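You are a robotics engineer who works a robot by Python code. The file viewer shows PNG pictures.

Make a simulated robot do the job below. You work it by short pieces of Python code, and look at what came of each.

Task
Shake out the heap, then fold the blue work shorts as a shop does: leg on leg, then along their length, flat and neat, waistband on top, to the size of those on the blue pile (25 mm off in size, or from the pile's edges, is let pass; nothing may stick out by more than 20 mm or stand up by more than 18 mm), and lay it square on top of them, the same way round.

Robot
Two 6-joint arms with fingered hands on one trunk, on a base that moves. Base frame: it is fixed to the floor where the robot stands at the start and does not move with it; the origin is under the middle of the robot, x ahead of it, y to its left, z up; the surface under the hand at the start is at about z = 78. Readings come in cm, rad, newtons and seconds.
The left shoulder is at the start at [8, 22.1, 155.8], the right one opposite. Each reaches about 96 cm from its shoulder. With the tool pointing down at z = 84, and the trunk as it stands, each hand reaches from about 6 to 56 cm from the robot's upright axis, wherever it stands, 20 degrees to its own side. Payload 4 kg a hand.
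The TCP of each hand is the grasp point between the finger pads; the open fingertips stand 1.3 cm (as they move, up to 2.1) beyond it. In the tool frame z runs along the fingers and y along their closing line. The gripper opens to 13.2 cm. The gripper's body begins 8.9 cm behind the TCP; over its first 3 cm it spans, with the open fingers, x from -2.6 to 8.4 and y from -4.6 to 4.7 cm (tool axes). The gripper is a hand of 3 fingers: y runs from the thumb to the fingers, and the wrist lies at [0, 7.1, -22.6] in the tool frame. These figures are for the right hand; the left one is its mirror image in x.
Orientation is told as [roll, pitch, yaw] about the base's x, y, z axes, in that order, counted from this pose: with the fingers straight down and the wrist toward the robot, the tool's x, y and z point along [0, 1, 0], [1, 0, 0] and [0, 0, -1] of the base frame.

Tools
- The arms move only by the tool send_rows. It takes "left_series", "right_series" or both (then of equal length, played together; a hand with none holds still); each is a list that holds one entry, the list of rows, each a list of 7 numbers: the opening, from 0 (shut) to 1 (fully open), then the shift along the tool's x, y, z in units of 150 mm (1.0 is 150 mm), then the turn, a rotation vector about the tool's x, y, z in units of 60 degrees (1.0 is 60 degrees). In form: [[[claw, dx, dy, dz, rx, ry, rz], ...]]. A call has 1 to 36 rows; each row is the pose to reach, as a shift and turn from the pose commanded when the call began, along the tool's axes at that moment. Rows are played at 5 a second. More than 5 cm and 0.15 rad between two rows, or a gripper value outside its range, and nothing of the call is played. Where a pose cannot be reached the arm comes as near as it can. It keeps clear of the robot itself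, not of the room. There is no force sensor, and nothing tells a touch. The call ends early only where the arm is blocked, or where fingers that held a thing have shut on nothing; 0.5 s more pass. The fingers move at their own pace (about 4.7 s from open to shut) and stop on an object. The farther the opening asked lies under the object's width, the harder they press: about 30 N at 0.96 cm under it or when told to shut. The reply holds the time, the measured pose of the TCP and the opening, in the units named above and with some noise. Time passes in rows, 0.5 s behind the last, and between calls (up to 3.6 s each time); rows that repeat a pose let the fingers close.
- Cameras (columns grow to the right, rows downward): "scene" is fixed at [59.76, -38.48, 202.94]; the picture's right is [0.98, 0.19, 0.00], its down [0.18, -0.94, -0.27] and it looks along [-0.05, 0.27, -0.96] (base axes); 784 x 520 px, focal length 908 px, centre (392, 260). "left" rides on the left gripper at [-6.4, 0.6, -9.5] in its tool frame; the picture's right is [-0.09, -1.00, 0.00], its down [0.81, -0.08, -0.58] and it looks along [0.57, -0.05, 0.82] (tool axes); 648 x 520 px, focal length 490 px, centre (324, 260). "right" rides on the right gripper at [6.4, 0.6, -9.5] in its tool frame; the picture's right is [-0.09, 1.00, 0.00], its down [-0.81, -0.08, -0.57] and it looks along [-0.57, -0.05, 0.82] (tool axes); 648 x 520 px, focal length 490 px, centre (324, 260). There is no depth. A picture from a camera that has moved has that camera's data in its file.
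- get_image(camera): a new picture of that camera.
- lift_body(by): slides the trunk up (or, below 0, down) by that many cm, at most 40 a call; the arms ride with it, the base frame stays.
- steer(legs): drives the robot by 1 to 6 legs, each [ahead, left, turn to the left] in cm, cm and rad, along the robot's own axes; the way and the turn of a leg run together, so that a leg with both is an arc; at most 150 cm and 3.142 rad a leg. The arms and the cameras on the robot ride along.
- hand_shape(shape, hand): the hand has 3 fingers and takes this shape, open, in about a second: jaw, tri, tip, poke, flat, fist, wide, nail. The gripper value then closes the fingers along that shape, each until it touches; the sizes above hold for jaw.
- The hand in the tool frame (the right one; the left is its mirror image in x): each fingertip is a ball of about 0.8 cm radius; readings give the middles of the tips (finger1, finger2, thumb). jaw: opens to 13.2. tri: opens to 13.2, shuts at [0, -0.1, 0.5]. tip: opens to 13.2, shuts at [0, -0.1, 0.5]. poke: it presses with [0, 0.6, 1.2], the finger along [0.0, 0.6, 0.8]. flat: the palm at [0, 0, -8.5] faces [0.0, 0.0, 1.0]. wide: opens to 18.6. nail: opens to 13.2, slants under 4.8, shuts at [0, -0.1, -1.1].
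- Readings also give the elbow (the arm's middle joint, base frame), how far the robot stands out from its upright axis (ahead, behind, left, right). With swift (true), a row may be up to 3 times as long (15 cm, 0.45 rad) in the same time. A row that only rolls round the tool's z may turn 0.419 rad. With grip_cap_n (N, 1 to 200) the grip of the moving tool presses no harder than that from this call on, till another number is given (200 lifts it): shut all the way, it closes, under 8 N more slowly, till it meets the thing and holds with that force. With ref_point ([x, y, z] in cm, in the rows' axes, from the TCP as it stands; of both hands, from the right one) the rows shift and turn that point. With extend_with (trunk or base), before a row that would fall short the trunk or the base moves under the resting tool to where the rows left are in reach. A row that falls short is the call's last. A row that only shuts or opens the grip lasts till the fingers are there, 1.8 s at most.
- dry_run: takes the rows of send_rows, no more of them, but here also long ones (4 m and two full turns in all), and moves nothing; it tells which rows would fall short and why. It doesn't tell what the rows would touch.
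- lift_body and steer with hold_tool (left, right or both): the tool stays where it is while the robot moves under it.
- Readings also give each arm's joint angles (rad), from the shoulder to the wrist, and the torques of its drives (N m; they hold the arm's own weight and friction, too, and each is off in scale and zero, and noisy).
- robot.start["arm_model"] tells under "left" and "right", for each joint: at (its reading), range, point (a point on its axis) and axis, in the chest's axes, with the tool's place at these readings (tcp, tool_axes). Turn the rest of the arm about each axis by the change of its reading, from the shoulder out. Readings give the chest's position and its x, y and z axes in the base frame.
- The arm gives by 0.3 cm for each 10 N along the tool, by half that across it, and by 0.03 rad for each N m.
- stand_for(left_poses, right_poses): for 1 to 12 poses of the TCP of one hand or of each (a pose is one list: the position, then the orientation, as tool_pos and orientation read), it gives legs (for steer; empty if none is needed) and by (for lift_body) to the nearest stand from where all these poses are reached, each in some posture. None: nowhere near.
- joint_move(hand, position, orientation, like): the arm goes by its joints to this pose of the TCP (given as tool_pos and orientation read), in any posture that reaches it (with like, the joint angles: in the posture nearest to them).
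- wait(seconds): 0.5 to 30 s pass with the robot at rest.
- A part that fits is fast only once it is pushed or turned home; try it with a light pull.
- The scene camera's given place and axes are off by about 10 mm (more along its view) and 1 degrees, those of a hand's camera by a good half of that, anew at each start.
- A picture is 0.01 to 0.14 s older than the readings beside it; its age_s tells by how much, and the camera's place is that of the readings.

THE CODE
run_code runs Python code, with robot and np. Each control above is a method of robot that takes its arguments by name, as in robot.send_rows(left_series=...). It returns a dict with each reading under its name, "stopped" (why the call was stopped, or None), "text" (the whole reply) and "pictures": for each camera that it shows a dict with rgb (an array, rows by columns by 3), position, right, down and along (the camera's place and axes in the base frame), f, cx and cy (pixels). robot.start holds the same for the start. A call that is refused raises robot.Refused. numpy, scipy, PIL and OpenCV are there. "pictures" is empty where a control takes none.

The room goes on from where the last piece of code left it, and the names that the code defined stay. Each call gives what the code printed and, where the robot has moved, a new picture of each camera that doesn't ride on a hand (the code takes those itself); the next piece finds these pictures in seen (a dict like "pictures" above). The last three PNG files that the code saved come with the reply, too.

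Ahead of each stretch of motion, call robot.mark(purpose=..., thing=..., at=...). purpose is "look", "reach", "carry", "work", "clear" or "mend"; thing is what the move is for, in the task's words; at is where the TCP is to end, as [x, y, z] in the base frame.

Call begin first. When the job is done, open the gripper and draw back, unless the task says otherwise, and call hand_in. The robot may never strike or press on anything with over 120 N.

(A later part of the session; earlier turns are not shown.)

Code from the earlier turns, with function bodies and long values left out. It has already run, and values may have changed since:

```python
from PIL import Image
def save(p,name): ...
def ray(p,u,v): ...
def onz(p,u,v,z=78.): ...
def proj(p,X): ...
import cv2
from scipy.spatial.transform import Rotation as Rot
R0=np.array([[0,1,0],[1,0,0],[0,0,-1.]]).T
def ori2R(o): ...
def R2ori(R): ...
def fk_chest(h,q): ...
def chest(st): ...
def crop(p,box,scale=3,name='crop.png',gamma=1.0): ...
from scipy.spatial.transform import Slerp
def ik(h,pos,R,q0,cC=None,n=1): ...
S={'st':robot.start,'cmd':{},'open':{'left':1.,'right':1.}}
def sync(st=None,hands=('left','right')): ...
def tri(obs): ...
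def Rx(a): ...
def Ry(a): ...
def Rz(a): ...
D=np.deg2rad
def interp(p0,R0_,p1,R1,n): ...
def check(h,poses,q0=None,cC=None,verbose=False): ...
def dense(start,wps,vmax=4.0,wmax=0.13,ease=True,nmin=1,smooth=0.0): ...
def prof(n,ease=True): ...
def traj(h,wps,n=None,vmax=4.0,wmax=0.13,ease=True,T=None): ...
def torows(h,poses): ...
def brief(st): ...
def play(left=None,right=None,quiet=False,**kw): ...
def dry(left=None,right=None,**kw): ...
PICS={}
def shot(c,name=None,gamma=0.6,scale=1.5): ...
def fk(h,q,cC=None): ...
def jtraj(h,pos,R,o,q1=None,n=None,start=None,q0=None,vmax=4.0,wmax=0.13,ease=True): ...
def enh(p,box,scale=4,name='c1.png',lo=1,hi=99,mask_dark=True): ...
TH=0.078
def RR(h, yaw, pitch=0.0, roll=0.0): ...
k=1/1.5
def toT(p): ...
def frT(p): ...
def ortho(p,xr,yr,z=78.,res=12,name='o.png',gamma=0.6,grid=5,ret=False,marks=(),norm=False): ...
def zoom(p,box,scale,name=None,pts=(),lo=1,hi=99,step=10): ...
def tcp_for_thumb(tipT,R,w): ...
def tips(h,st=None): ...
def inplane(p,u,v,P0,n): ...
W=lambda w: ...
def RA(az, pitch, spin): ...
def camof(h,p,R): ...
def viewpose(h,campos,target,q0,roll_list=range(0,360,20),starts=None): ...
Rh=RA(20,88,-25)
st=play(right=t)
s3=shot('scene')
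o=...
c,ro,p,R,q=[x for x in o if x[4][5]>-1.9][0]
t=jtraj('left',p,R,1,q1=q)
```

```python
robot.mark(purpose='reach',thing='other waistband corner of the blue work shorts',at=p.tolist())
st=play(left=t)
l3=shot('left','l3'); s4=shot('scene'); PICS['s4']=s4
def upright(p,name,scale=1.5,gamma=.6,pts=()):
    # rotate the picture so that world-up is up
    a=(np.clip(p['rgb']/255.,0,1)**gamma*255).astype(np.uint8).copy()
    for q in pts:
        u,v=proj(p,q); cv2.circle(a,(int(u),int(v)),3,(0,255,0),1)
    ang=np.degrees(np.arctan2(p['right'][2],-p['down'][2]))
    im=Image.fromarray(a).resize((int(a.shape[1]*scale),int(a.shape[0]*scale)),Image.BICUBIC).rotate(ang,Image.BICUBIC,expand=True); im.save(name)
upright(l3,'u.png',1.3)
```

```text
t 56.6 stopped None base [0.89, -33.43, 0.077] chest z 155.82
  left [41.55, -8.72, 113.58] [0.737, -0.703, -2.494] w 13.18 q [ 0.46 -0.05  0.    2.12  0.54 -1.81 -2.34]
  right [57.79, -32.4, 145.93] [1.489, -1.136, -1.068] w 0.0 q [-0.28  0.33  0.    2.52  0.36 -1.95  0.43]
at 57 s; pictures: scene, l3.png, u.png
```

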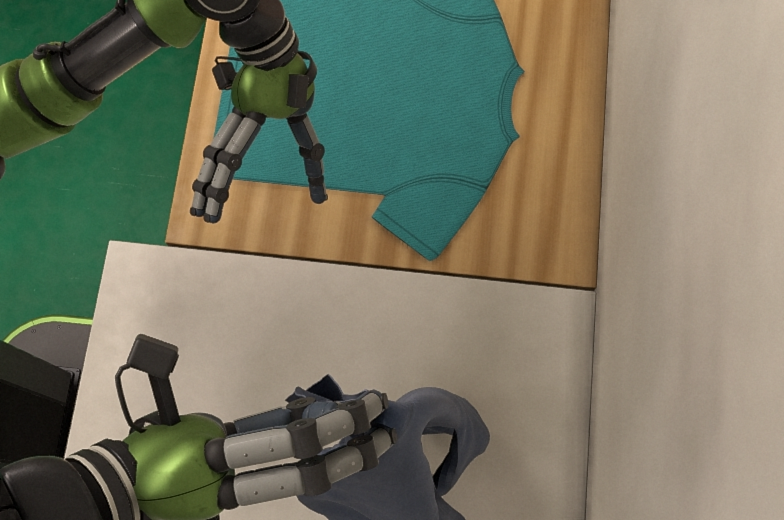

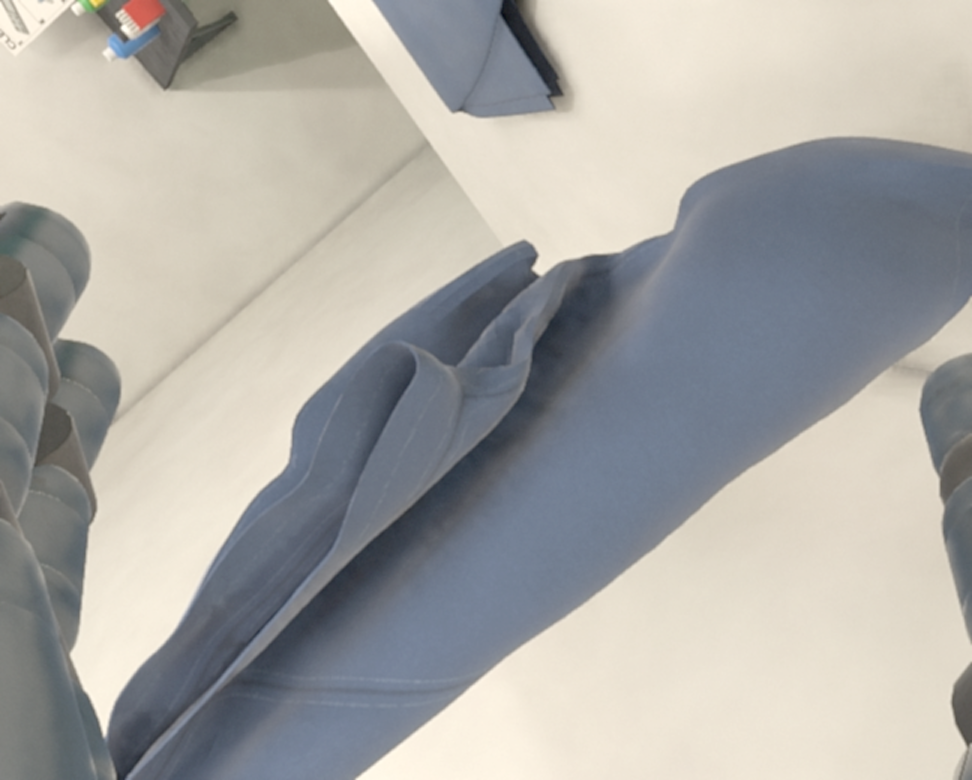

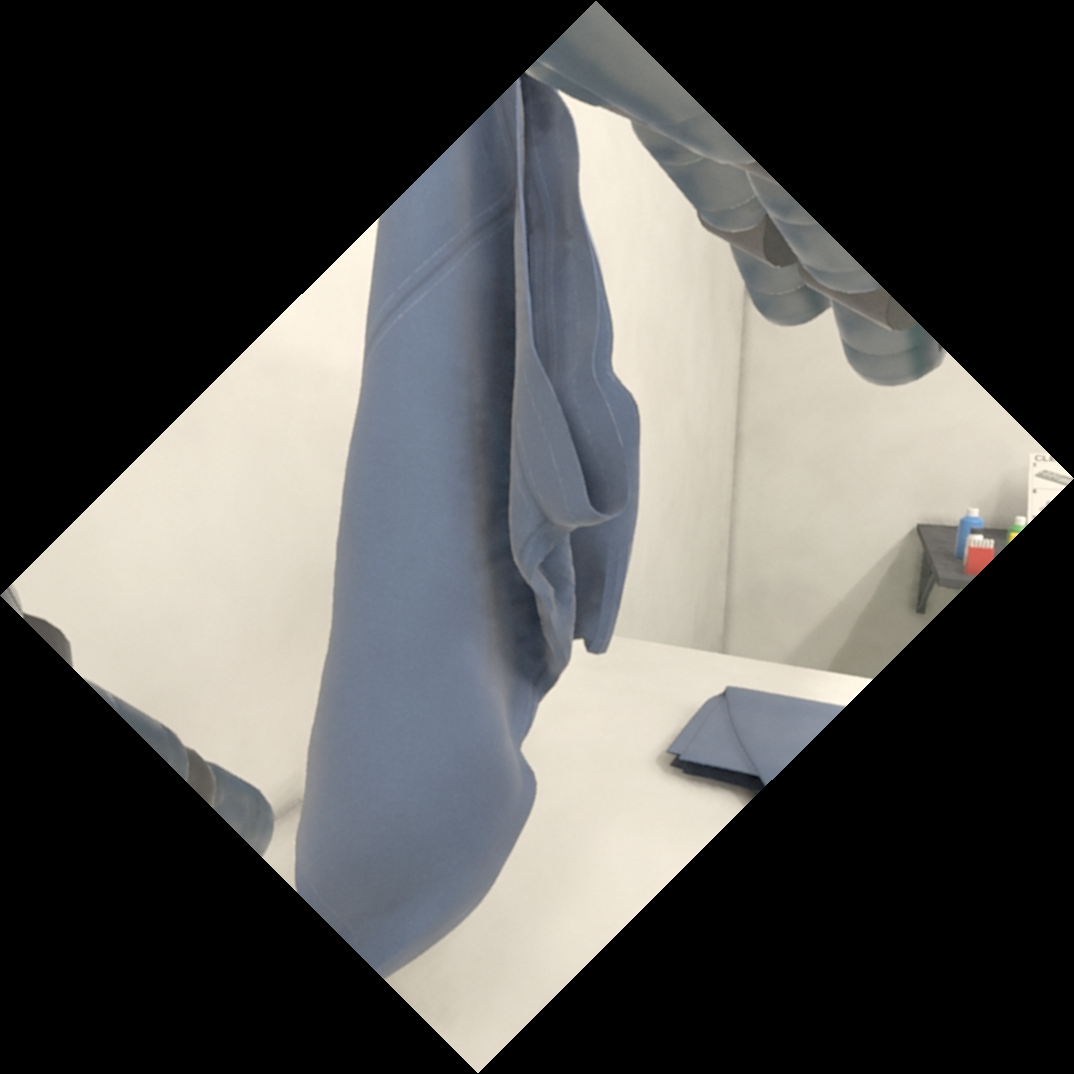

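```python
l3=shot('left'); s4=shot('scene'); PICS['l3']=l3; PICS['s4']=s4
zoom(l3,(150,140,420,420),3.8,'c1.png')
zoom(s4,(265,355,385,445),8,'c2.png')
```

```text
at 57 s; pictures: c1.png, c2.png
```

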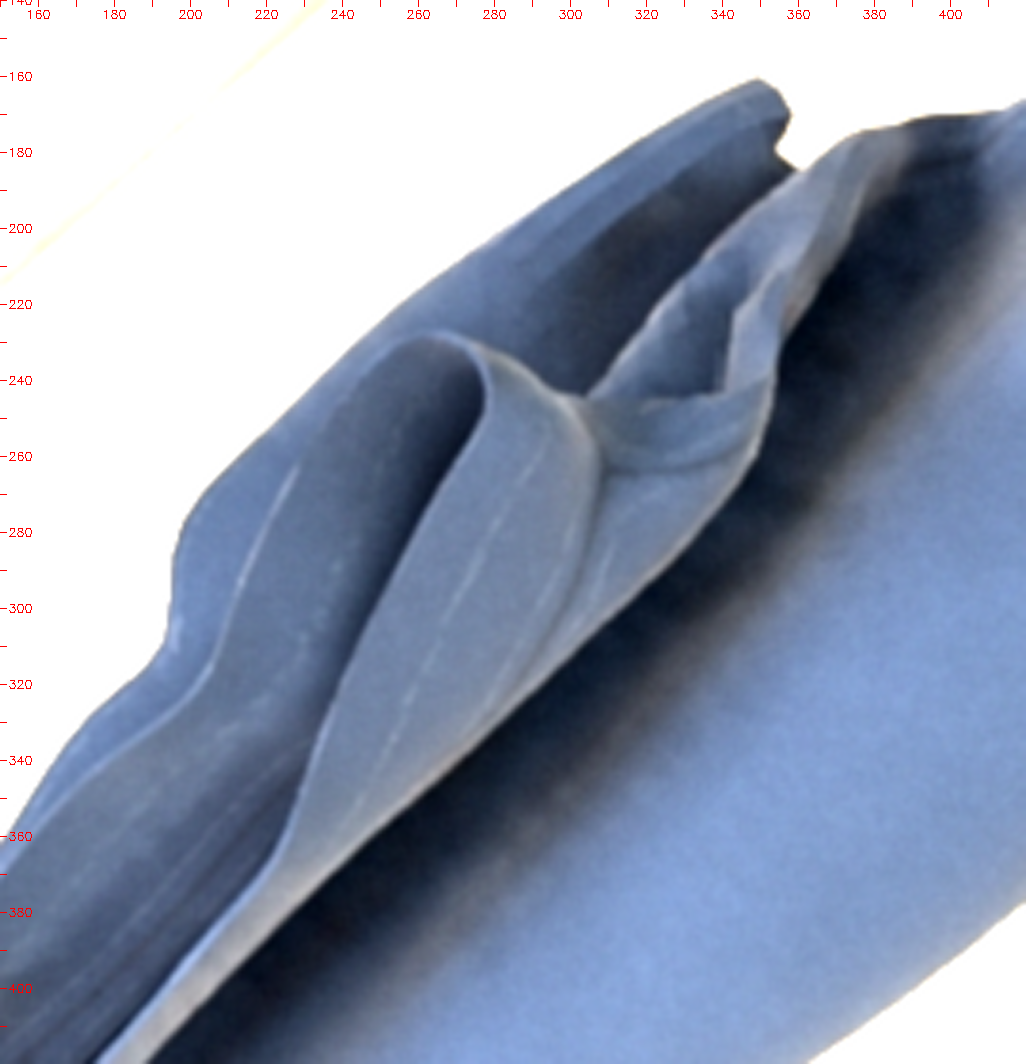

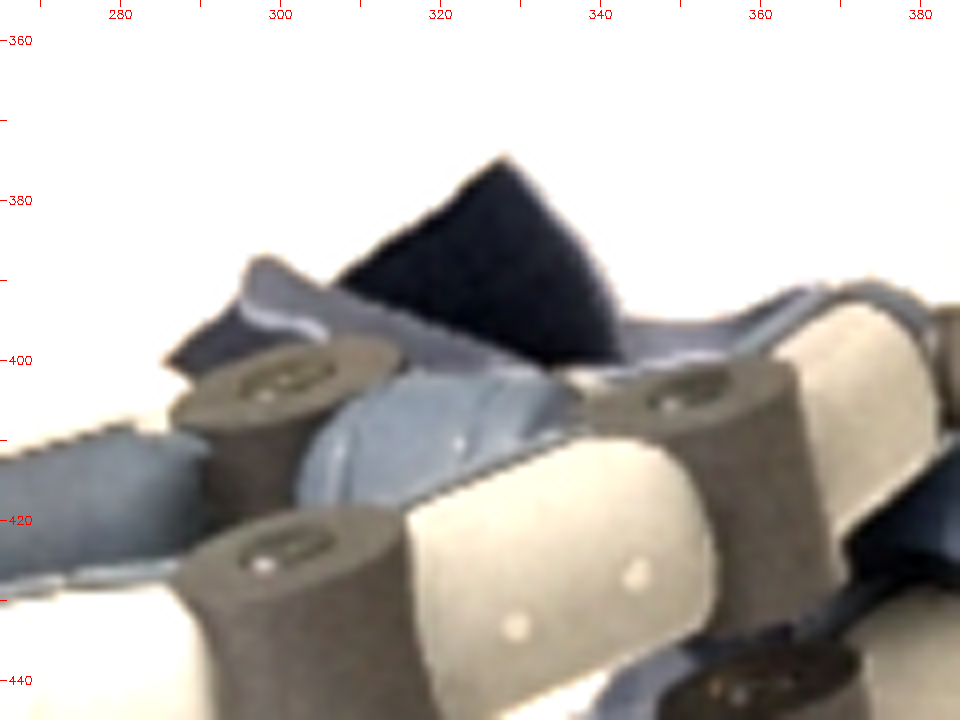

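```python
Pr=np.array(S['st']['right_tool_pos'])
for nl,ul in dict(U=(268,228),seamtop=(305,262),seam2=(352,245),rim1=(222,368),rim2=(205,318)).items():
    for ns,us in dict(dark=(328,375),mid=(297,388),left=(286,400),n=(342,398)).items():
        X,e=tri([(l3,*ul),(s4,*us)]); print(nl,ns,toT(X),np.round(np.linalg.norm(X-Pr),1),e)
o_,d_=ray(l3,268,228); d_/=np.linalg.norm(d_)
for s_ in range(22,42,2): X=o_+s_*d_; print(s_,toT(X),proj(s4,X),round(np.linalg.norm(X-Pr),1))
```

```text
U dark [ 47.33 -30.23 110.82] 36.6 [array([14.9, 14.6]), array([-12.5,   2.9])]
U mid [ 45.95 -31.34 110.79] 36.7 [array([-4.3, -3.9]), array([ 3.6, -0.8])]
U left [ 45.63 -32.43 110.7 ] 36.7 [array([-11.9, -10.5]), array([10. , -2.3])]
U n [ 48.59 -32.49 110.39] 36.4 [array([18.3, 18.2]), array([-16.8,   4. ])]
seamtop dark [ 48.8  -29.66 110.68] 36.5 [array([-3.1, -3. ]), array([ 2.6, -0.8])]
seamtop mid [ 47.38 -30.61 110.74] 36.6 [array([-22.9, -20.7]), array([18.5, -6.2])]
seamtop left [ 47.07 -31.62 110.68] 36.5 [array([-30.8, -27. ]), array([25.3, -8.6])]
seamtop n [ 50.2  -31.9  110.22] 36.4 [array([0.4, 0.4]), array([-0.3,  0.2])]
seam2 dark [ 49.16 -28.93 107.86] 39.3 [array([-11. , -10.6]), array([ 8.6, -3.3])]
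seam2 mid [ 47.66 -29.82 107.96] 39.3 [array([-31.7, -28.5]), array([24.4, -9.5])]
seam2 left [ 47.34 -30.82 107.85] 39.3 [array([-40. , -34.9]), array([ 31.2, -12.3])]
seam2 n [ 50.64 -31.19 107.12] 39.5 [array([-7.3, -7.1]), array([ 6.3, -2.4])]
rim1 dark [ 49.92 -30.64 118.94] 28.2 [array([-8.3, -8.1]), array([ 7.4, -2.7])]
rim1 mid [ 48.62 -31.48 119.06] 28.1 [array([-26.8, -24.2]), array([23.3, -8.4])]
rim1 left [ 48.38 -32.42 119.21] 27.9 [array([-34.2, -29.8]), array([ 30.2, -10.8])]
rim1 n [ 51.27 -32.74 119.16] 27.3 [array([-5.1, -5. ]), array([ 5. , -1.8])]
rim2 dark [ 48.45 -31.03 117.48] 29.8 [array([8.7, 8.1]), array([-7.6,  2.1])]
rim2 mid [ 47.17 -32.02 117.57] 29.8 [array([-9.8, -8.5]), array([ 8.5, -2.1])]
rim2 left [ 46.9  -33.03 117.67] 29.7 [array([-17.1, -14.4]), array([15.1, -3.8])]
rim2 n [ 49.7  -33.18 117.59] 29.1 [array([11.9, 11.4]), array([-11.4,   3.2])]
22 [ 43.17 -22.31 112.37] [284.34 294.74] 38.4
24 [ 43.82 -24.17 112.04] [288.44 313.76] 37.9
26 [ 44.47 -26.04 111.7 ] [292.55 332.86] 37.4
28 [ 45.13 -27.9  111.37] [296.69 352.04] 37.1
30 [ 45.78 -29.76 111.03] [300.85 371.31] 36.8
32 [ 46.43 -31.62 110.7 ] [305.02 390.66] 36.7
34 [ 47.09 -33.48 110.36] [309.21 410.09] 36.6
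36 [ 47.74 -35.34 110.03] [313.42 429.62] 36.7
38 [ 48.39 -37.2  109.69] [317.65 449.23] 36.9
40 [ 49.04 -39.06 109.35] [321.9  468.92] 37.1
at 57 s; pictures: none, as the robot has not moved
```

```python
Gl=np.array([48.2,-32.0,112.9])
for az,pi in [(-15,90),(-15,105),(-10,110),(-20,100),(-5,105)]:
    R=RA(az,pi,90); P=frT(Gl)
    print(az,pi,ik('left',P,R,[0,-.2,0,1.8,-1,-1.4,-.5]),ik('left',P-7*R[:,2],R,[0,-.2,0,1.8,-1,-1.4,-.5]))
Rl=RA(-14,104,90); Ppre=frT(Gl)-7.5*Rl[:,2]
t=jtraj('left',Ppre,Rl,W(7.5),q1=[0,-.5,0,1.8,-1.5,-1.2,-.5]); print(len(t),np.array([toT(x[0]) for x in t])); dry(left=t)
```

```text
-15 90 (array([-0.36, -0.38,  0.  ,  1.86,  1.69, -0.6 , -0.15]), np.float64(3.11773150868376e-14)) (array([-0.4 , -0.56,  0.  ,  1.97,  1.82, -0.58, -0.29]), np.float64(4.4746781083546397e-10))
-15 105 (array([-0.36, -0.32,  0.  ,  1.64,  2.17, -0.76, -0.78]), np.float64(6.194385694786343e-12)) (array([-0.39, -0.46,  0.  ,  1.68,  2.29, -0.8 , -0.93]), np.float64(2.3301520130957575e-14))
-10 110 (array([-0.43, -0.29,  0.  ,  1.57,  2.43, -0.73, -1.09]), np.float64(6.721888009534024e-11)) (array([-0.53, -0.42,  0.  ,  1.57,  2.61, -0.77, -1.3 ]), np.float64(1.26004416246358e-14))
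-20 100 (array([-0.28, -0.33,  0.  ,  1.71,  1.93, -0.84, -0.5 ]), np.float64(2.9707184107894294e-14)) (array([-0.25, -0.49,  0.  ,  1.78,  1.99, -0.9 , -0.6 ]), np.float64(3.382139721525343e-12))
-5 105 (array([-0.52, -0.32,  0.  ,  1.65,  2.57, -0.52, -1.18]), np.float64(5.286587091965164e-14)) (array([-0.66, -0.45,  0.  ,  1.68,  2.86, -0.56, -1.48]), np.float64(0.2550193045630043))
ik error 4.978001707033976 [-0.86 -0.49  0.    1.76 -2.86 -0.47 -1.95]
32 [[ 41.21 -11.93 112.26]
 [ 41.62 -11.53 109.89]
 [ 41.87 -10.77 107.19]
 [ 41.93  -9.76 104.89]
 [ 41.89  -8.57 103.01]
 [ 41.82  -7.28 101.57]
 [ 41.79  -5.95 100.58]
 [ 41.84  -4.66  99.99]
 [ 41.99  -3.47  99.79]
 [ 42.26  -2.43  99.91]
 [ 42.64  -1.59 100.32]
 [ 43.13  -0.98 100.97]
 [ 43.7   -0.62 101.8 ]
 [ 44.34  -0.55 102.78]
 [ 45.02  -0.76 103.86]
 [ 45.7   -1.26 105.  ]
 [ 46.37  -2.05 106.15]
 [ 46.99  -3.11 107.3 ]
 [ 47.53  -4.43 108.4 ]
 [ 47.97  -5.99 109.43]
 [ 48.28  -7.76 110.36]
 [ 48.44  -9.71 111.17]
 [ 48.44 -11.83 111.85]
 [ 48.25 -14.05 112.37]
 [ 47.86 -16.37 112.73]
 [ 47.28 -18.72 112.92]
 [ 46.5  -21.08 112.94]
 [ 45.52 -23.42 112.77]
 [ 44.34 -25.68 112.43]
 [ 42.98 -27.84 111.92]
 [ 41.78 -29.46 111.39]
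 [ 41.14 -30.24 111.09]]
left hand would fall short: row 25, 26, 27, 28 (row 25: joint 4 at its end (1 is at the shoulder); short by 0.3 cm and 0.035 rad; another posture of the arm reaches the last pose; with extend_with the robot looks for a place from which the rows are in reach)
left fingertips at the last pose, as now bent (base frame): [[44.6, -19.5, 112.4], [45.2, -19.6, 110.1], [42.3, -34.3, 111.3]]
at 57 s; pictures: scene
```

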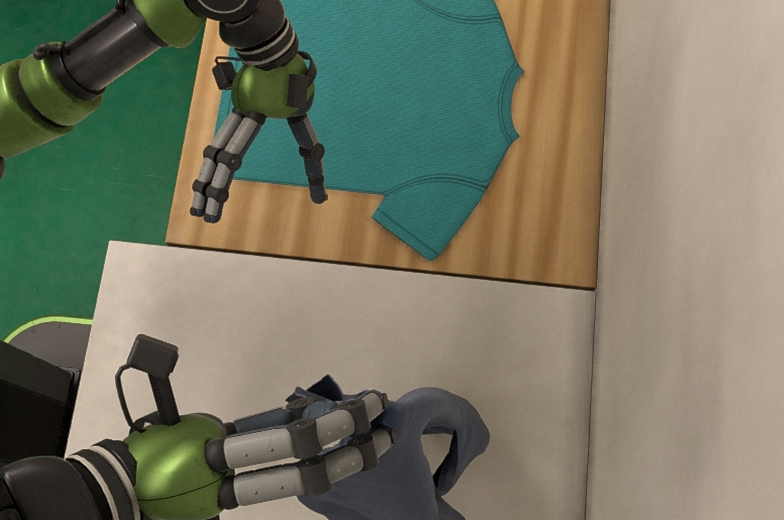

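```python
Rl=RA(-16,100,90); Ppre=frT(Gl)-8.5*Rl[:,2]
t=jtraj('left',Ppre,Rl,W(7.5),q1=[-.39,-.46,0,1.7,2.2,-.8,-.8]); 
for p_,R_,o_ in t: print(toT(p_),toT(p_+R_@[0,-(.87+o_*6.6),1.3]),toT(p_+R_@[0,(.87+o_*6.6),1.3]))
print(check('left',t)); dry(left=t)
```

```text
[ 41.2  -13.54 113.69] [ 45.91 -11.79 108.11] [ 36.41 -17.51 117.91]
[ 41.57 -16.36 114.22] [ 46.2  -15.15 108.58] [ 36.9  -19.91 118.71]
[ 41.79 -19.55 115.07] [ 46.25 -19.   109.4 ] [ 37.32 -22.56 119.9 ]
[ 41.81 -22.35 116.08] [ 46.05 -22.44 110.4 ] [ 37.59 -24.81 121.22]
[ 41.69 -24.76 117.18] [ 45.67 -25.46 111.52] [ 37.78 -26.65 122.6 ]
[ 41.5  -26.79 118.31] [ 45.18 -28.07 112.72] [ 37.94 -28.1  123.96]
[ 41.29 -28.46 119.41] [ 44.64 -30.29 113.93] [ 38.11 -29.19 125.25]
[ 41.08 -29.79 120.45] [ 44.08 -32.14 115.12] [ 38.32 -29.96 126.4 ]
[ 40.9  -30.83 121.39] [ 43.54 -33.64 116.24] [ 38.59 -30.44 127.38]
[ 40.76 -31.59 122.19] [ 43.05 -34.84 117.27] [ 38.93 -30.68 128.16]
[ 40.69 -32.13 122.82] [ 42.61 -35.76 118.18] [ 39.34 -30.71 128.7 ]
[ 40.67 -32.46 123.26] [ 42.25 -36.43 118.93] [ 39.8  -30.57 128.97]
[ 40.7  -32.63 123.49] [ 41.95 -36.89 119.51] [ 40.32 -30.3  128.98]
[ 40.78 -32.65 123.51] [ 41.73 -37.16 119.89] [ 40.87 -29.94 128.71]
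[ 40.9  -32.57 123.31] [ 41.56 -37.28 120.07] [ 41.42 -29.52 128.15]
[ 41.02 -32.4  122.87] [ 41.45 -37.26 120.04] [ 41.97 -29.05 127.32]
[ 41.15 -32.16 122.21] [ 41.37 -37.14 119.79] [ 42.47 -28.56 126.21]
[ 41.25 -31.88 121.32] [ 41.3  -36.92 119.31] [ 42.91 -28.08 124.84]
[ 41.31 -31.56 120.21] [ 41.24 -36.64 118.61] [ 43.25 -27.61 123.22]
[ 41.31 -31.22 118.9 ] [ 41.16 -36.3  117.69] [ 43.48 -27.16 121.37]
[ 41.22 -30.86 117.38] [ 41.03 -35.92 116.56] [ 43.57 -26.74 119.32]
[ 41.03 -30.5  115.69] [ 40.84 -35.5  115.23] [ 43.5  -26.35 117.08]
[ 40.72 -30.14 113.84] [ 40.57 -35.06 113.71] [ 43.24 -25.99 114.69]
[ 40.37 -29.84 112.25] [ 40.28 -34.68 112.36] [ 42.89 -25.73 112.68]
[ 40.15 -29.69 111.42] [ 40.11 -34.49 111.65] [ 42.66 -25.6  111.65]
(array([-0.38, -0.54,  0.  ,  1.79,  2.16, -0.75, -0.76]), np.float64(0.0), np.float64(0.09))
every row is in reach
left fingertips at the last pose, as now bent (base frame): [[43.9, -19.1, 112.8], [44.3, -19.2, 110.4], [41.0, -33.8, 111.6]]
at 57 s; pictures: scene
```

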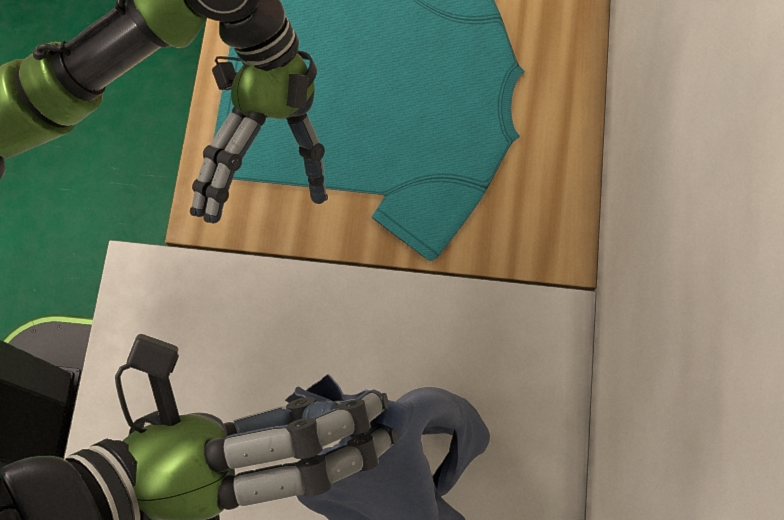

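```python
p0=S['cmd']['left'][0]; pm=frT([36.5,-20,114])
n=len(t); ss=prof(n)
t2=[((1-s_)**2*p0+2*s_*(1-s_)*pm+s_**2*Ppre,R_,o_) for s_,(p_,R_,o_) in zip(ss,t)]
print(check('left',t2))
robot.mark(purpose='reach',thing='other waistband corner of the blue work shorts',at=frT(Gl).tolist())
st=play(left=t2)
l4=shot('left','l4'); s5=shot('scene'); PICS['s5']=s5
```

```text
(array([-0.38, -0.54,  0.  ,  1.79,  2.16, -0.75, -0.76]), np.float64(0.0), np.float64(0.11))
t 62.1 stopped None base [0.89, -33.43, 0.077] chest z 155.82
  left [42.12, -26.44, 111.51] [-1.744, 0.005, 1.367] w 7.58 q [-0.38 -0.55  0.    1.81  2.17 -0.75 -0.76]
  right [57.8, -32.43, 145.92] [1.489, -1.136, -1.068] w 0.0 q [-0.28  0.33  0.    2.51  0.36 -1.95  0.43]
at 62 s; pictures: scene, l4.png
```

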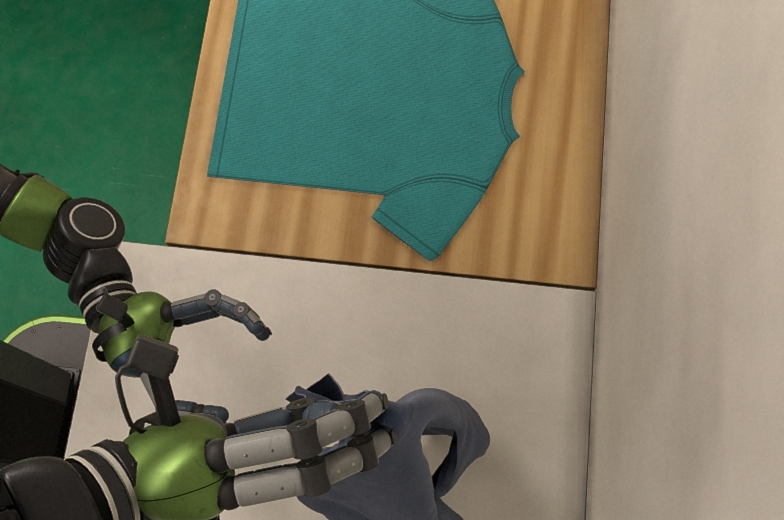

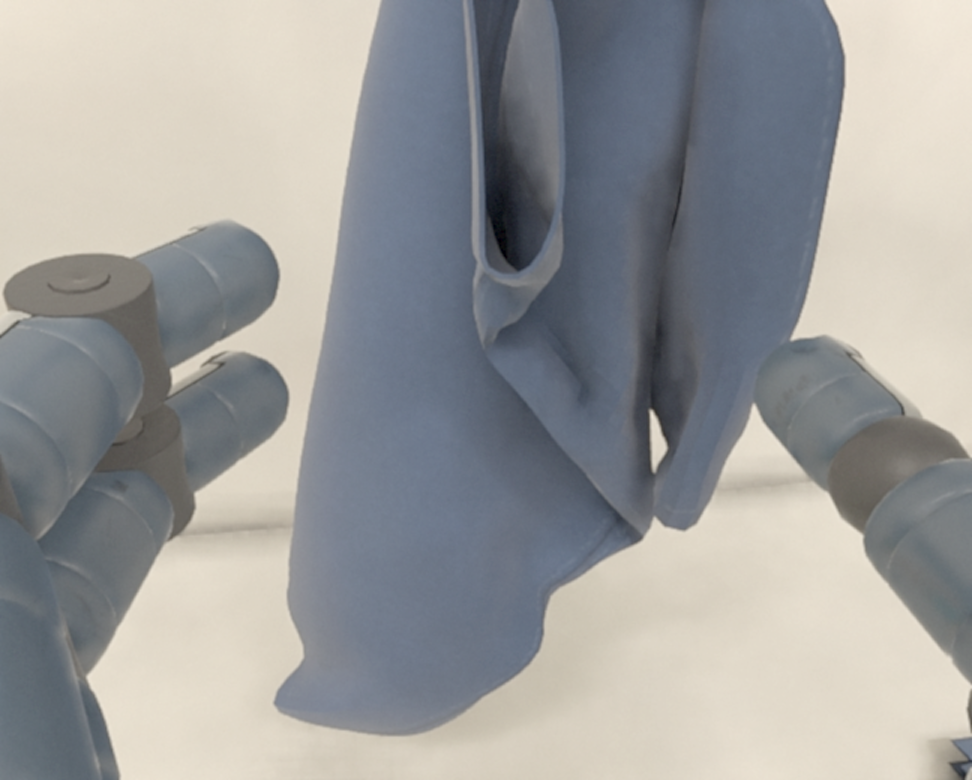

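```python
for n_,o in dict(U=[(l3,268,228),(l4,510*k,281*k)],Udark=[(l3,305,262),(l4,500*k,322*k)],seam2=[(l3,352,245),(l4,487*k,345*k)],rimR=[(l3,232,250),(l4,562*k,190*k)]).items():
    X,e=tri(o); print(n_,toT(X),e)
X,e=tri([(l4,510*k,281*k),(s5,297,388)]);print(toT(X),e)
zoom(l4,(280,0,420,260),3.8,'c1.png')
print(proj(l4,frT(Gl))*1.5)
```

```text
U [ 46.73 -32.36 110.72] [array([-1.3,  2.1]), array([-0.4,  4.4])]
Udark [ 50.67 -33.58 109.15] [array([ 5. , -9.7]), array([  0.1, -17.1])]
seam2 [ 53.08 -34.17 106.3 ] [array([-1.3,  2.4]), array([-0.3,  3.9])]
rimR [ 46.39 -33.26 113.21] [array([0., 0.]), array([-0. ,  0.1])]
[ 45.59 -31.71 111.29] [array([-5.8, -1.1]), array([-1. ,  1.8])]
[486.93 186.18]
at 62 s; pictures: c1.png
```

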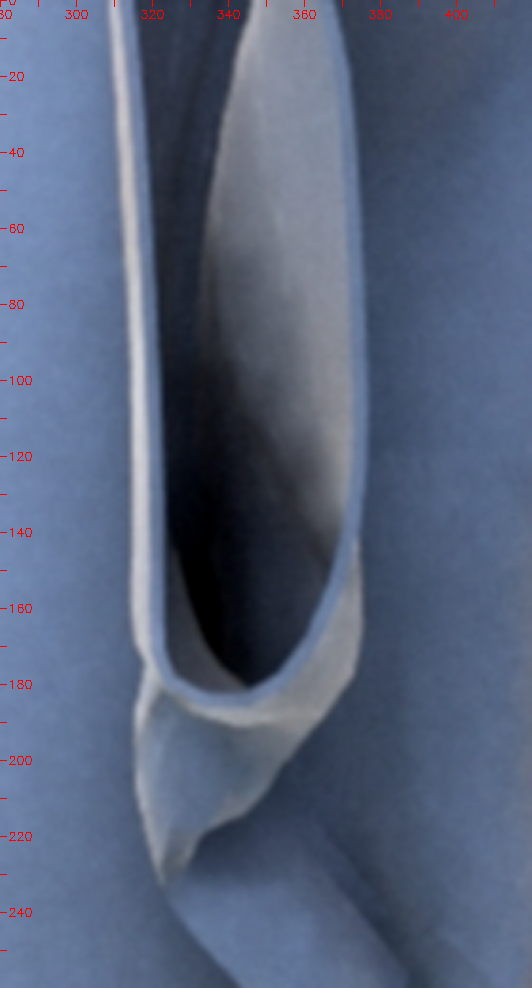

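```python
print(toT(tri([(l3,353,166),(l4,688*k,525*k)])[0]))
Gl=np.array([48.7,-32.9,112.6])
t=traj('left',[(frT(Gl),Rl,W(5.2))],vmax=1.6)
st=play(left=t); print(tips('left'))
l5=shot('left','l5')
```

```text
[ 52.14 -43.85  98.24]
t 64.1 stopped None base [0.89, -33.43, 0.077] chest z 155.82
  left [50.91, -28.93, 112.72] [-1.745, 0.005, 1.367] w 5.09 q [-0.37 -0.34  0.    1.71  2.04 -0.7  -0.6 ]
  right [57.81, -32.45, 145.92] [1.489, -1.136, -1.068] w 0.0 q [-0.28  0.33  0.    2.51  0.36 -1.95  0.43]
[[ 49.8  -29.66 114.01]
 [ 50.21 -29.68 111.68]
 [ 47.87 -36.28 112.81]]
at 64 s; pictures: scene, l5.png
```

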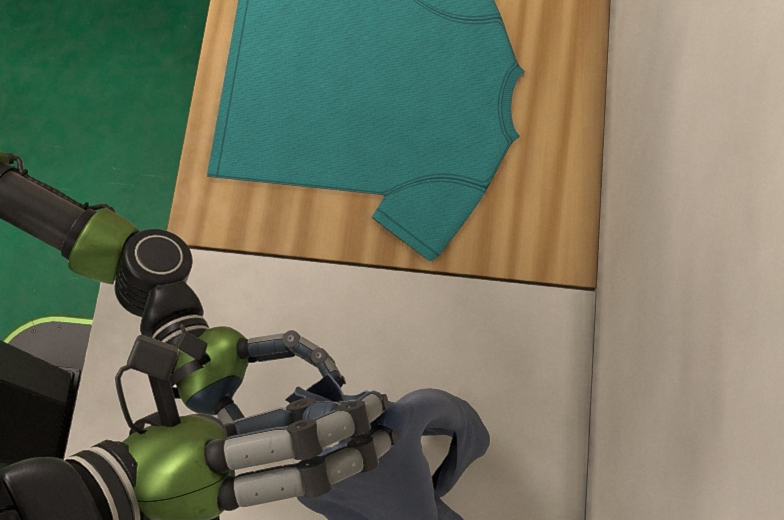

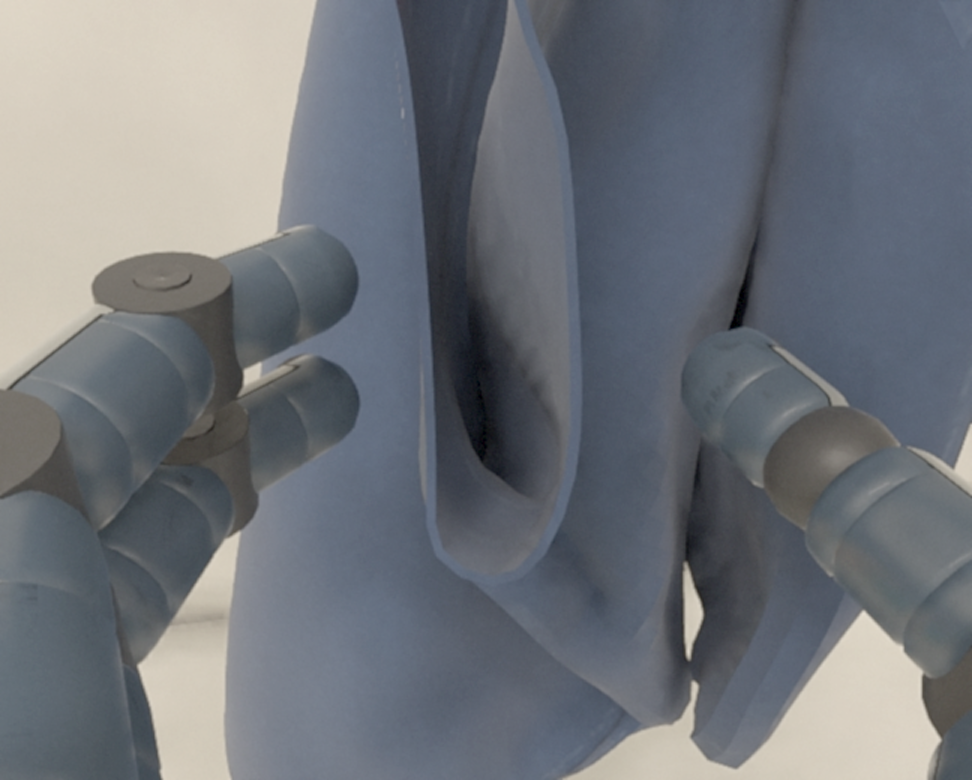

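```python
X,e=tri([(l4,510*k,281*k),(l5,492*k,580*k)]); print(toT(X),e)
Pl,Rl_=S['cmd']['left']; print('in tool',Rl_.T@(X-Pl))
t=[(Pl,Rl_,0.)]*2
st=play(left=t); print(st['left_fingertips'])
l6=shot('left','l6')
```

```text
[ 45.69 -32.04 111.22] [array([2.1, 0.2]), array([-3.8, -0.2])]
in tool [ 0.82 -0.   -3.33]
t 66.9 stopped None base [0.89, -33.43, 0.077] chest z 155.82
  left [50.94, -28.93, 112.68] [-1.744, 0.005, 1.367] w 0.0 q [-0.37 -0.34  0.    1.71  2.04 -0.7  -0.6 ]
  right [57.79, -32.45, 145.92] [1.489, -1.136, -1.068] w 0.0 q [-0.28  0.33  0.    2.51  0.36 -1.95  0.43]
[[-1.14, 0.41, 0.6], [1.13, 0.67, 0.69], [0.01, -0.7, 0.52]]
at 67 s; pictures: scene, l6.png
```

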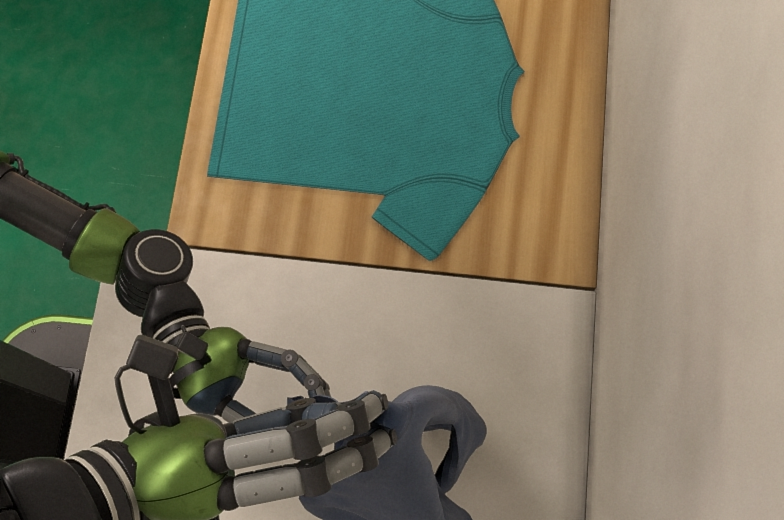

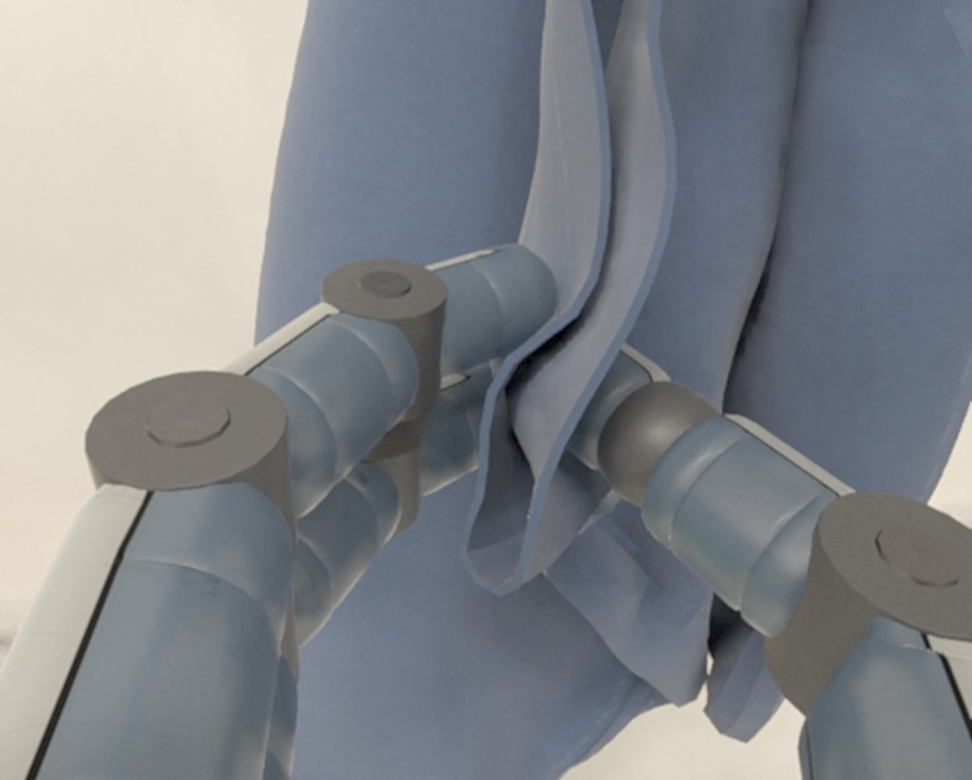

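```python
def RC(phi,inpl,az=0): return Rz(TH+D(az))@Ry(D(-phi))@Rx(D(inpl))@R0
def pair(pl1,Rl1,pr1,Rr1,n,ease=True,dist=None):
    pl0,Rl0=S['cmd']['left']; pr0,Rr0=S['cmd']['right']
    m0,m1=(pl0+pr0)/2,(pl1+pr1)/2; d0,d1=pl0-pr0,pl1-pr1; L0,L1=np.linalg.norm(d0),np.linalg.norm(d1)
    ax=np.cross(d0,d1); an=np.arctan2(np.linalg.norm(ax),d0@d1); ax=ax/(np.linalg.norm(ax)+1e-9)
    sl=Slerp([0,1],Rot.from_matrix([Rl0,Rl1])); sr=Slerp([0,1],Rot.from_matrix([Rr0,Rr1])); A=[];B=[]
    for s_ in np.clip(prof(n,ease),0,1):
        d=Rot.from_rotvec(ax*an*s_).apply(d0/L0)*(L0+(L1-L0)*s_); m=m0+(m1-m0)*s_
        A.append((m+d/2,sl(s_).as_matrix(),S['open']['left'])); B.append((m-d/2,sr(s_).as_matrix(),S['open']['right']))
    return A,B
for phi in (55,65,75):
    A,B=pair(frT([58,-17.5,134]),RC(phi,-15),frT([58,-51.7,134]),RC(phi,35),16)
    print(phi,check('left',A),check('right',B))
```

```text
55 (array([-0.01,  0.21,  0.  ,  2.31,  0.27, -2.01,  0.01]), np.float64(5.65), np.float64(0.21)) (array([ 0.23,  0.25,  0.  ,  2.18,  0.69, -2.01, -0.21]), np.float64(5.86), np.float64(0.07))
65 (array([-0.01,  0.21,  0.  ,  2.35,  0.23, -2.01, -0.04]), np.float64(2.59), np.float64(0.21)) (array([ 0.24,  0.25,  0.  ,  2.21,  0.66, -2.01, -0.3 ]), np.float64(3.06), np.float64(0.07))
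75 (array([-0.01,  0.19,  0.  ,  2.38,  0.21, -1.97, -0.08]), np.float64(0.0), np.float64(0.2)) (array([ 0.26,  0.25,  0.  ,  2.24,  0.64, -2.01, -0.38]), np.float64(0.8), np.float64(0.06))
at 67 s; pictures: none, as the robot has not moved
```

```python
A,B=pair(frT([58,-17.5,133]),RC(80,-15),frT([58,-51.8,134]),RC(80,33),17)
print(check('left',A),check('right',B))
robot.mark(purpose='work',thing='blue work shorts: spread and shake out',at=frT([58,-17.5,133]).tolist())
st=play(left=A,right=B); print(st['left_fingertips'],st['right_fingertips'])
l7=shot('left','l7'); r13=shot('right','r13')
```

```text
(array([-0.02,  0.1 ,  0.  ,  2.38,  0.19, -1.8 , -0.11]), np.float64(0.0), np.float64(0.19)) (array([ 0.25,  0.2 ,  0.  ,  2.27,  0.6 , -1.91, -0.41]), np.float64(0.12), np.float64(0.06))
t 71.1 stopped None base [0.89, -33.43, 0.077] chest z 155.82
  left [58.99, -12.84, 133.11] [-0.302, -1.393, 0.115] w 0.0 q [-0.01  0.09  0.    2.41  0.21 -1.81 -0.11]
  right [61.93, -46.97, 134.01] [0.583, -1.391, 0.071] w 0.0 q [ 0.25  0.19  0.    2.29  0.6  -1.92 -0.4 ]
[[-1.14, 0.41, 0.6], [1.14, 0.62, 0.61], [-0.01, -0.63, 0.35]] [[1.19, 0.49, 0.34], [-1.2, 0.53, 0.39], [0.02, -0.38, 0.15]]
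at 72 s; pictures: scene, l7.png, r13.png
```

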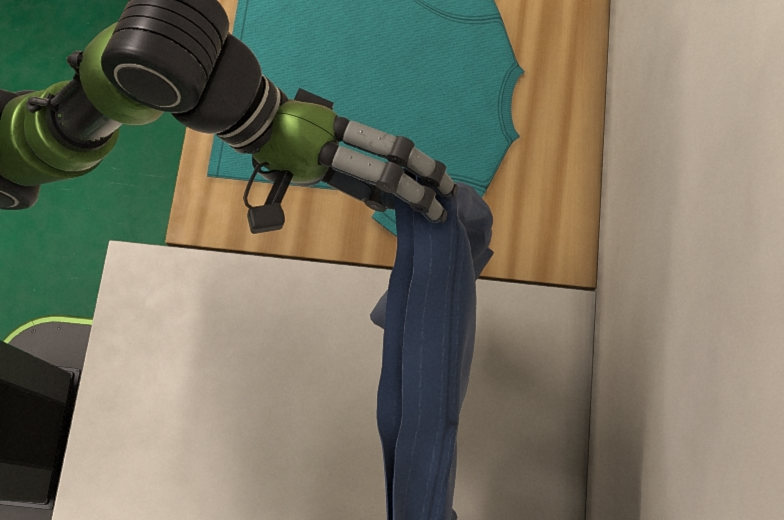

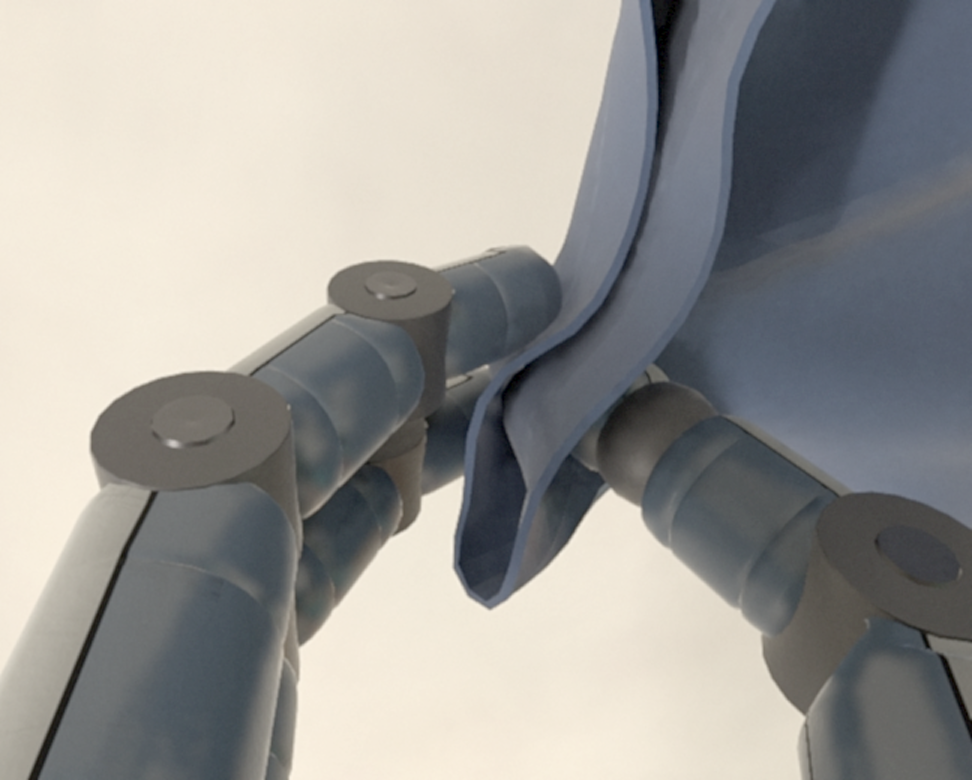

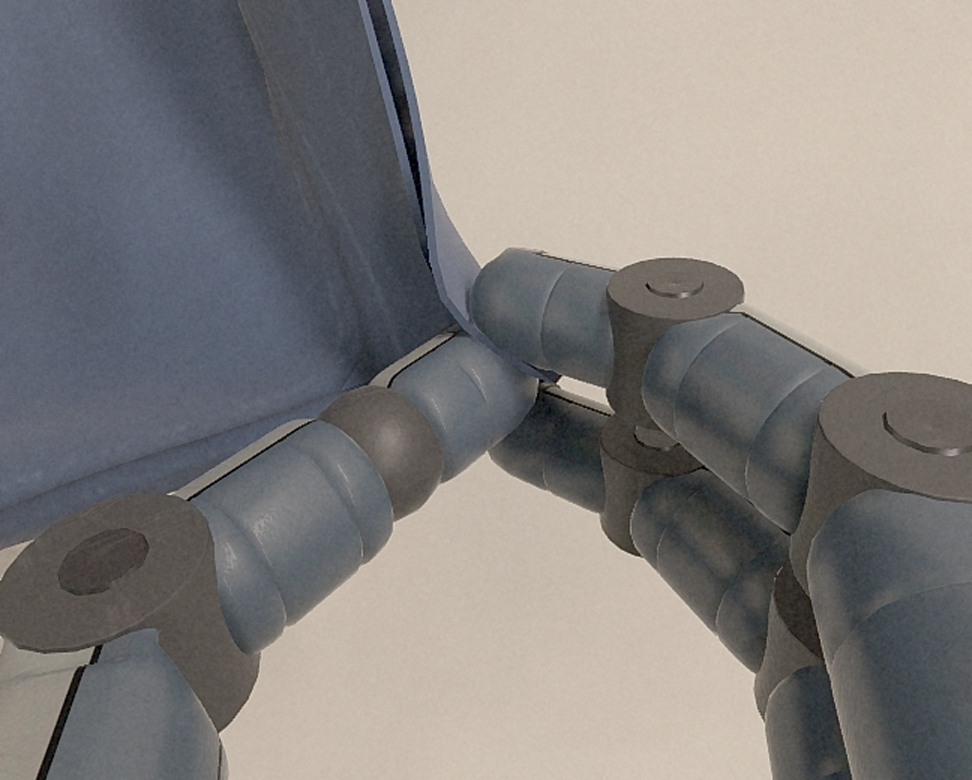

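```python
Rl,Rr=S['cmd']['left'][1],S['cmd']['right'][1]
def both(seq,yl,yr,dzr=1.0,Rl=None,Rr=None):
    A=[(frT([x,yl+dy,z]),Rl if Rl is not None else S['cmd']['left'][1],0.) for x,dy,z in seq]
    B=[(frT([x,yr+dy,z+dzr]),Rr if Rr is not None else S['cmd']['right'][1],0.) for x,dy,z in seq]
    return A,B
seq=[(59.5,-.5,134),(63,-1,138),(61,-1.5,131),(66,-2,138),(64,-2,131),(67,-2,132),(69,-2,131.5),(70,-2,131)]
A,B=both(seq,-17.5,-51.8)
print(check('left',A),check('right',B))
robot.mark(purpose='work',thing='blue work shorts: shake out',at=A[-1][0].tolist())
st=play(left=A,right=B,swift=True); print(st['left_fingertips'],st['right_fingertips'])
l8=shot('left','l8'); r14=shot('right','r14')
```

```text
(array([-0.06,  0.32,  0.  ,  1.98,  0.16, -1.62, -0.12]), np.float64(0.0), np.float64(0.25)) (array([ 0.23,  0.42,  0.  ,  1.85,  0.56, -1.73, -0.51]), np.float64(0.0), np.float64(0.24))
t 73.9 stopped None base [0.9, -33.43, 0.077] chest z 155.82
  left [71.04, -13.95, 131.13] [-0.269, -1.396, 0.084] w 0.0 q [-0.05  0.31  0.    2.02  0.17 -1.63 -0.12]
  right [73.89, -48.05, 132.03] [0.585, -1.393, 0.07] w 0.0 q [ 0.23  0.41  0.    1.87  0.56 -1.75 -0.5 ]
[[-1.15, 0.32, 0.63], [1.14, 0.62, 0.61], [-0.01, -0.63, 0.35]] [[1.19, 0.49, 0.34], [-1.2, 0.53, 0.39], [0.02, -0.38, 0.15]]
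at 74 s; pictures: scene, l8.png, r14.png
```

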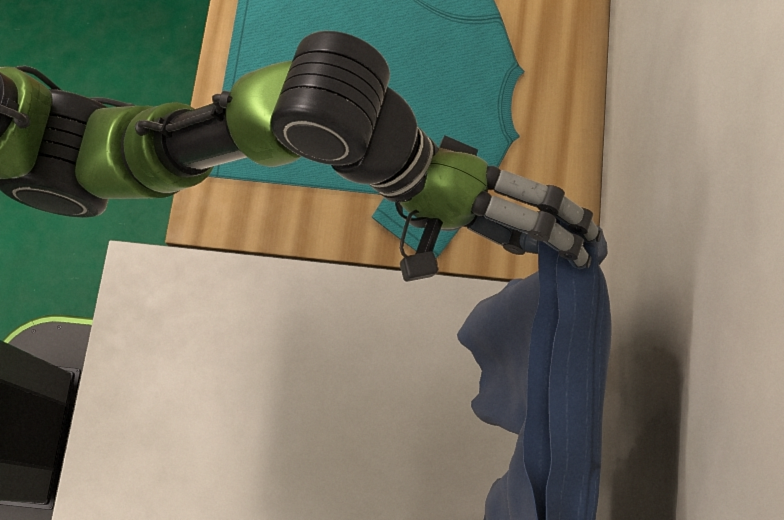

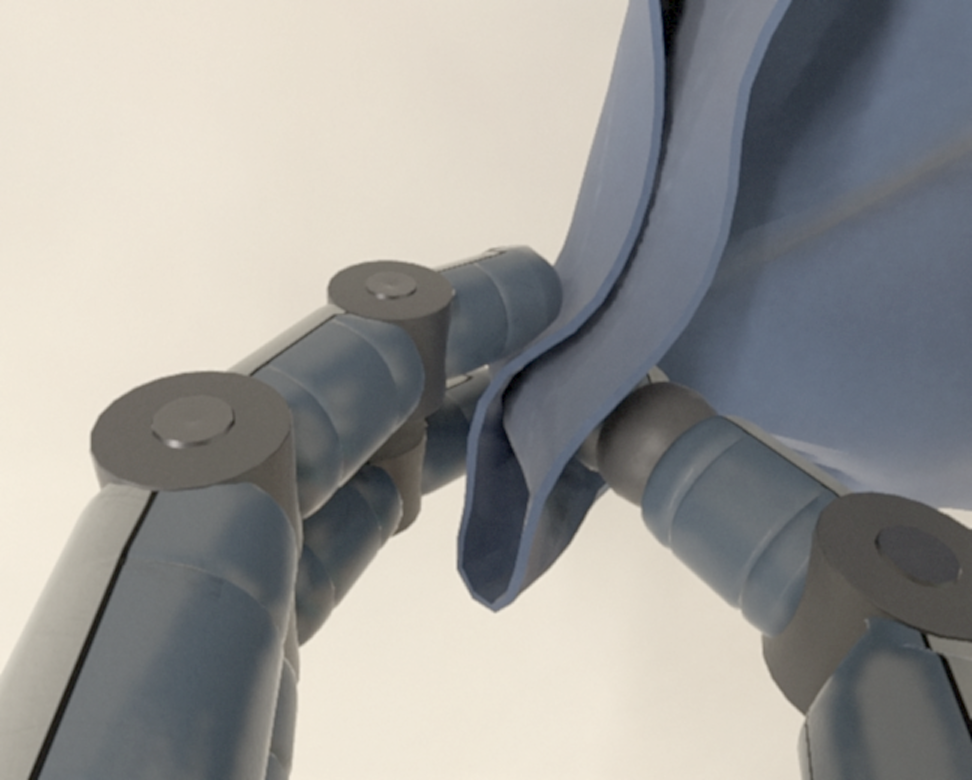

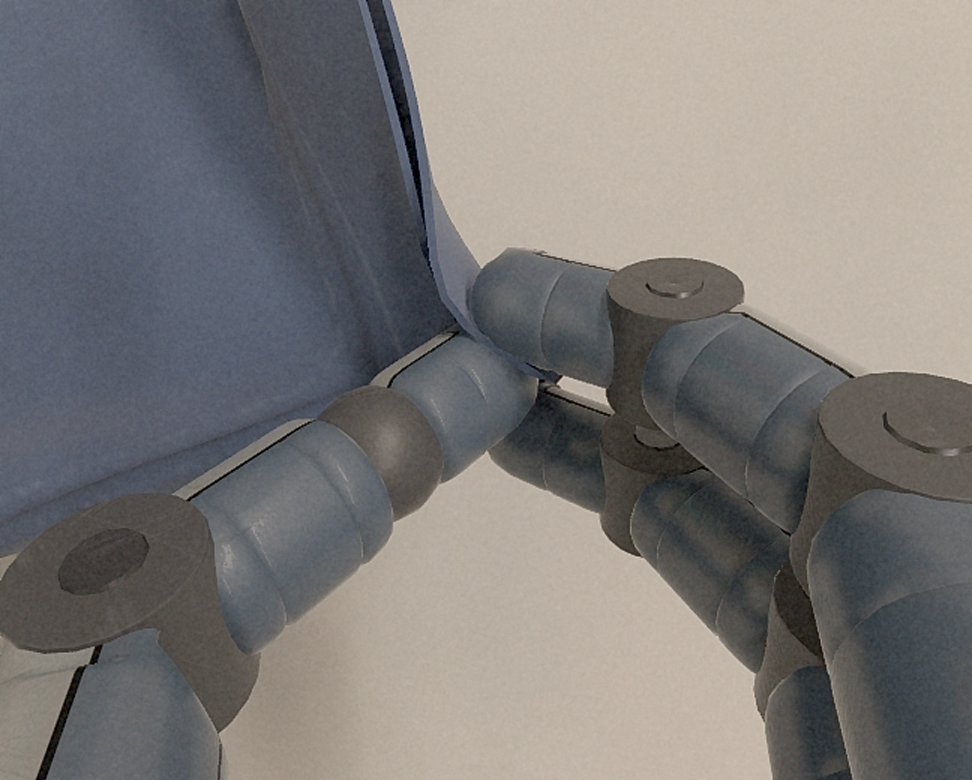

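```python
yl,yr=-19.5,-53.8
WP=[(71,126.0,80,0),(66,122.5,80,0),(56,116,76,0.3),(40,101,62,.8),(28,86.5,48,1.2),(25.5,81.2,44,1.3)]
A=traj('left',[(frT([x,yl+dy,z]),RC(ph,-15),0) for x,z,ph,dy in WP],n=24,T=[5,6,12,22,19,8])
B=traj('right',[(frT([x-1.5*(ph<70),yr+dy,z+1.0]),RC(ph,33),0) for x,z,ph,dy in WP],n=24,T=[5,6,12,22,19,8])
print(check('left',A),check('right',B)); print(max(np.linalg.norm(a[0]-b[0]) for a,b in zip(A,B)))
robot.mark(purpose='work',thing='blue work shorts: lay them out flat',at=A[-1][0].tolist())
st=play(left=A,right=B); print(st['left_fingertips'],st['right_fingertips'])
l9=shot('left','l9'); r15=shot('right','r15')
```

```text
(array([-0.13, -0.6 ,  0.  ,  1.63,  0.23, -0.96, -0.18]), np.float64(0.0), np.float64(0.09)) (array([ 0.78, -0.49,  0.  ,  1.54,  0.29, -1.38, -1.28]), np.float64(0.0), np.float64(0.08))
34.3473434198338
t 79.0 stopped None base [0.89, -33.43, 0.077] chest z 155.82
  left [40.81, -15.38, 100.57] [-0.269, -1.077, 0.085] w 0.0 q [-0.09 -0.57  0.    2.1   0.19 -1.16 -0.16]
  right [43.62, -49.64, 102.96] [0.572, -1.098, 0.08] w 0.0 q [ 0.47 -0.44  0.    2.05  0.52 -1.54 -0.93]
  off left 23.89 [13.97  0.78 19.37]
  off right 25.98 [15.6   0.83 20.76]
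[[-1.16, 0.48, 0.7], [1.14, 0.62, 0.61], [-0.01, -0.63, 0.35]] [[1.19, 0.61, 0.32], [-1.27, 0.15, 0.32], [-0.05, -0.26, 0.13]]
at 79 s; pictures: scene, l9.png, r15.png
```

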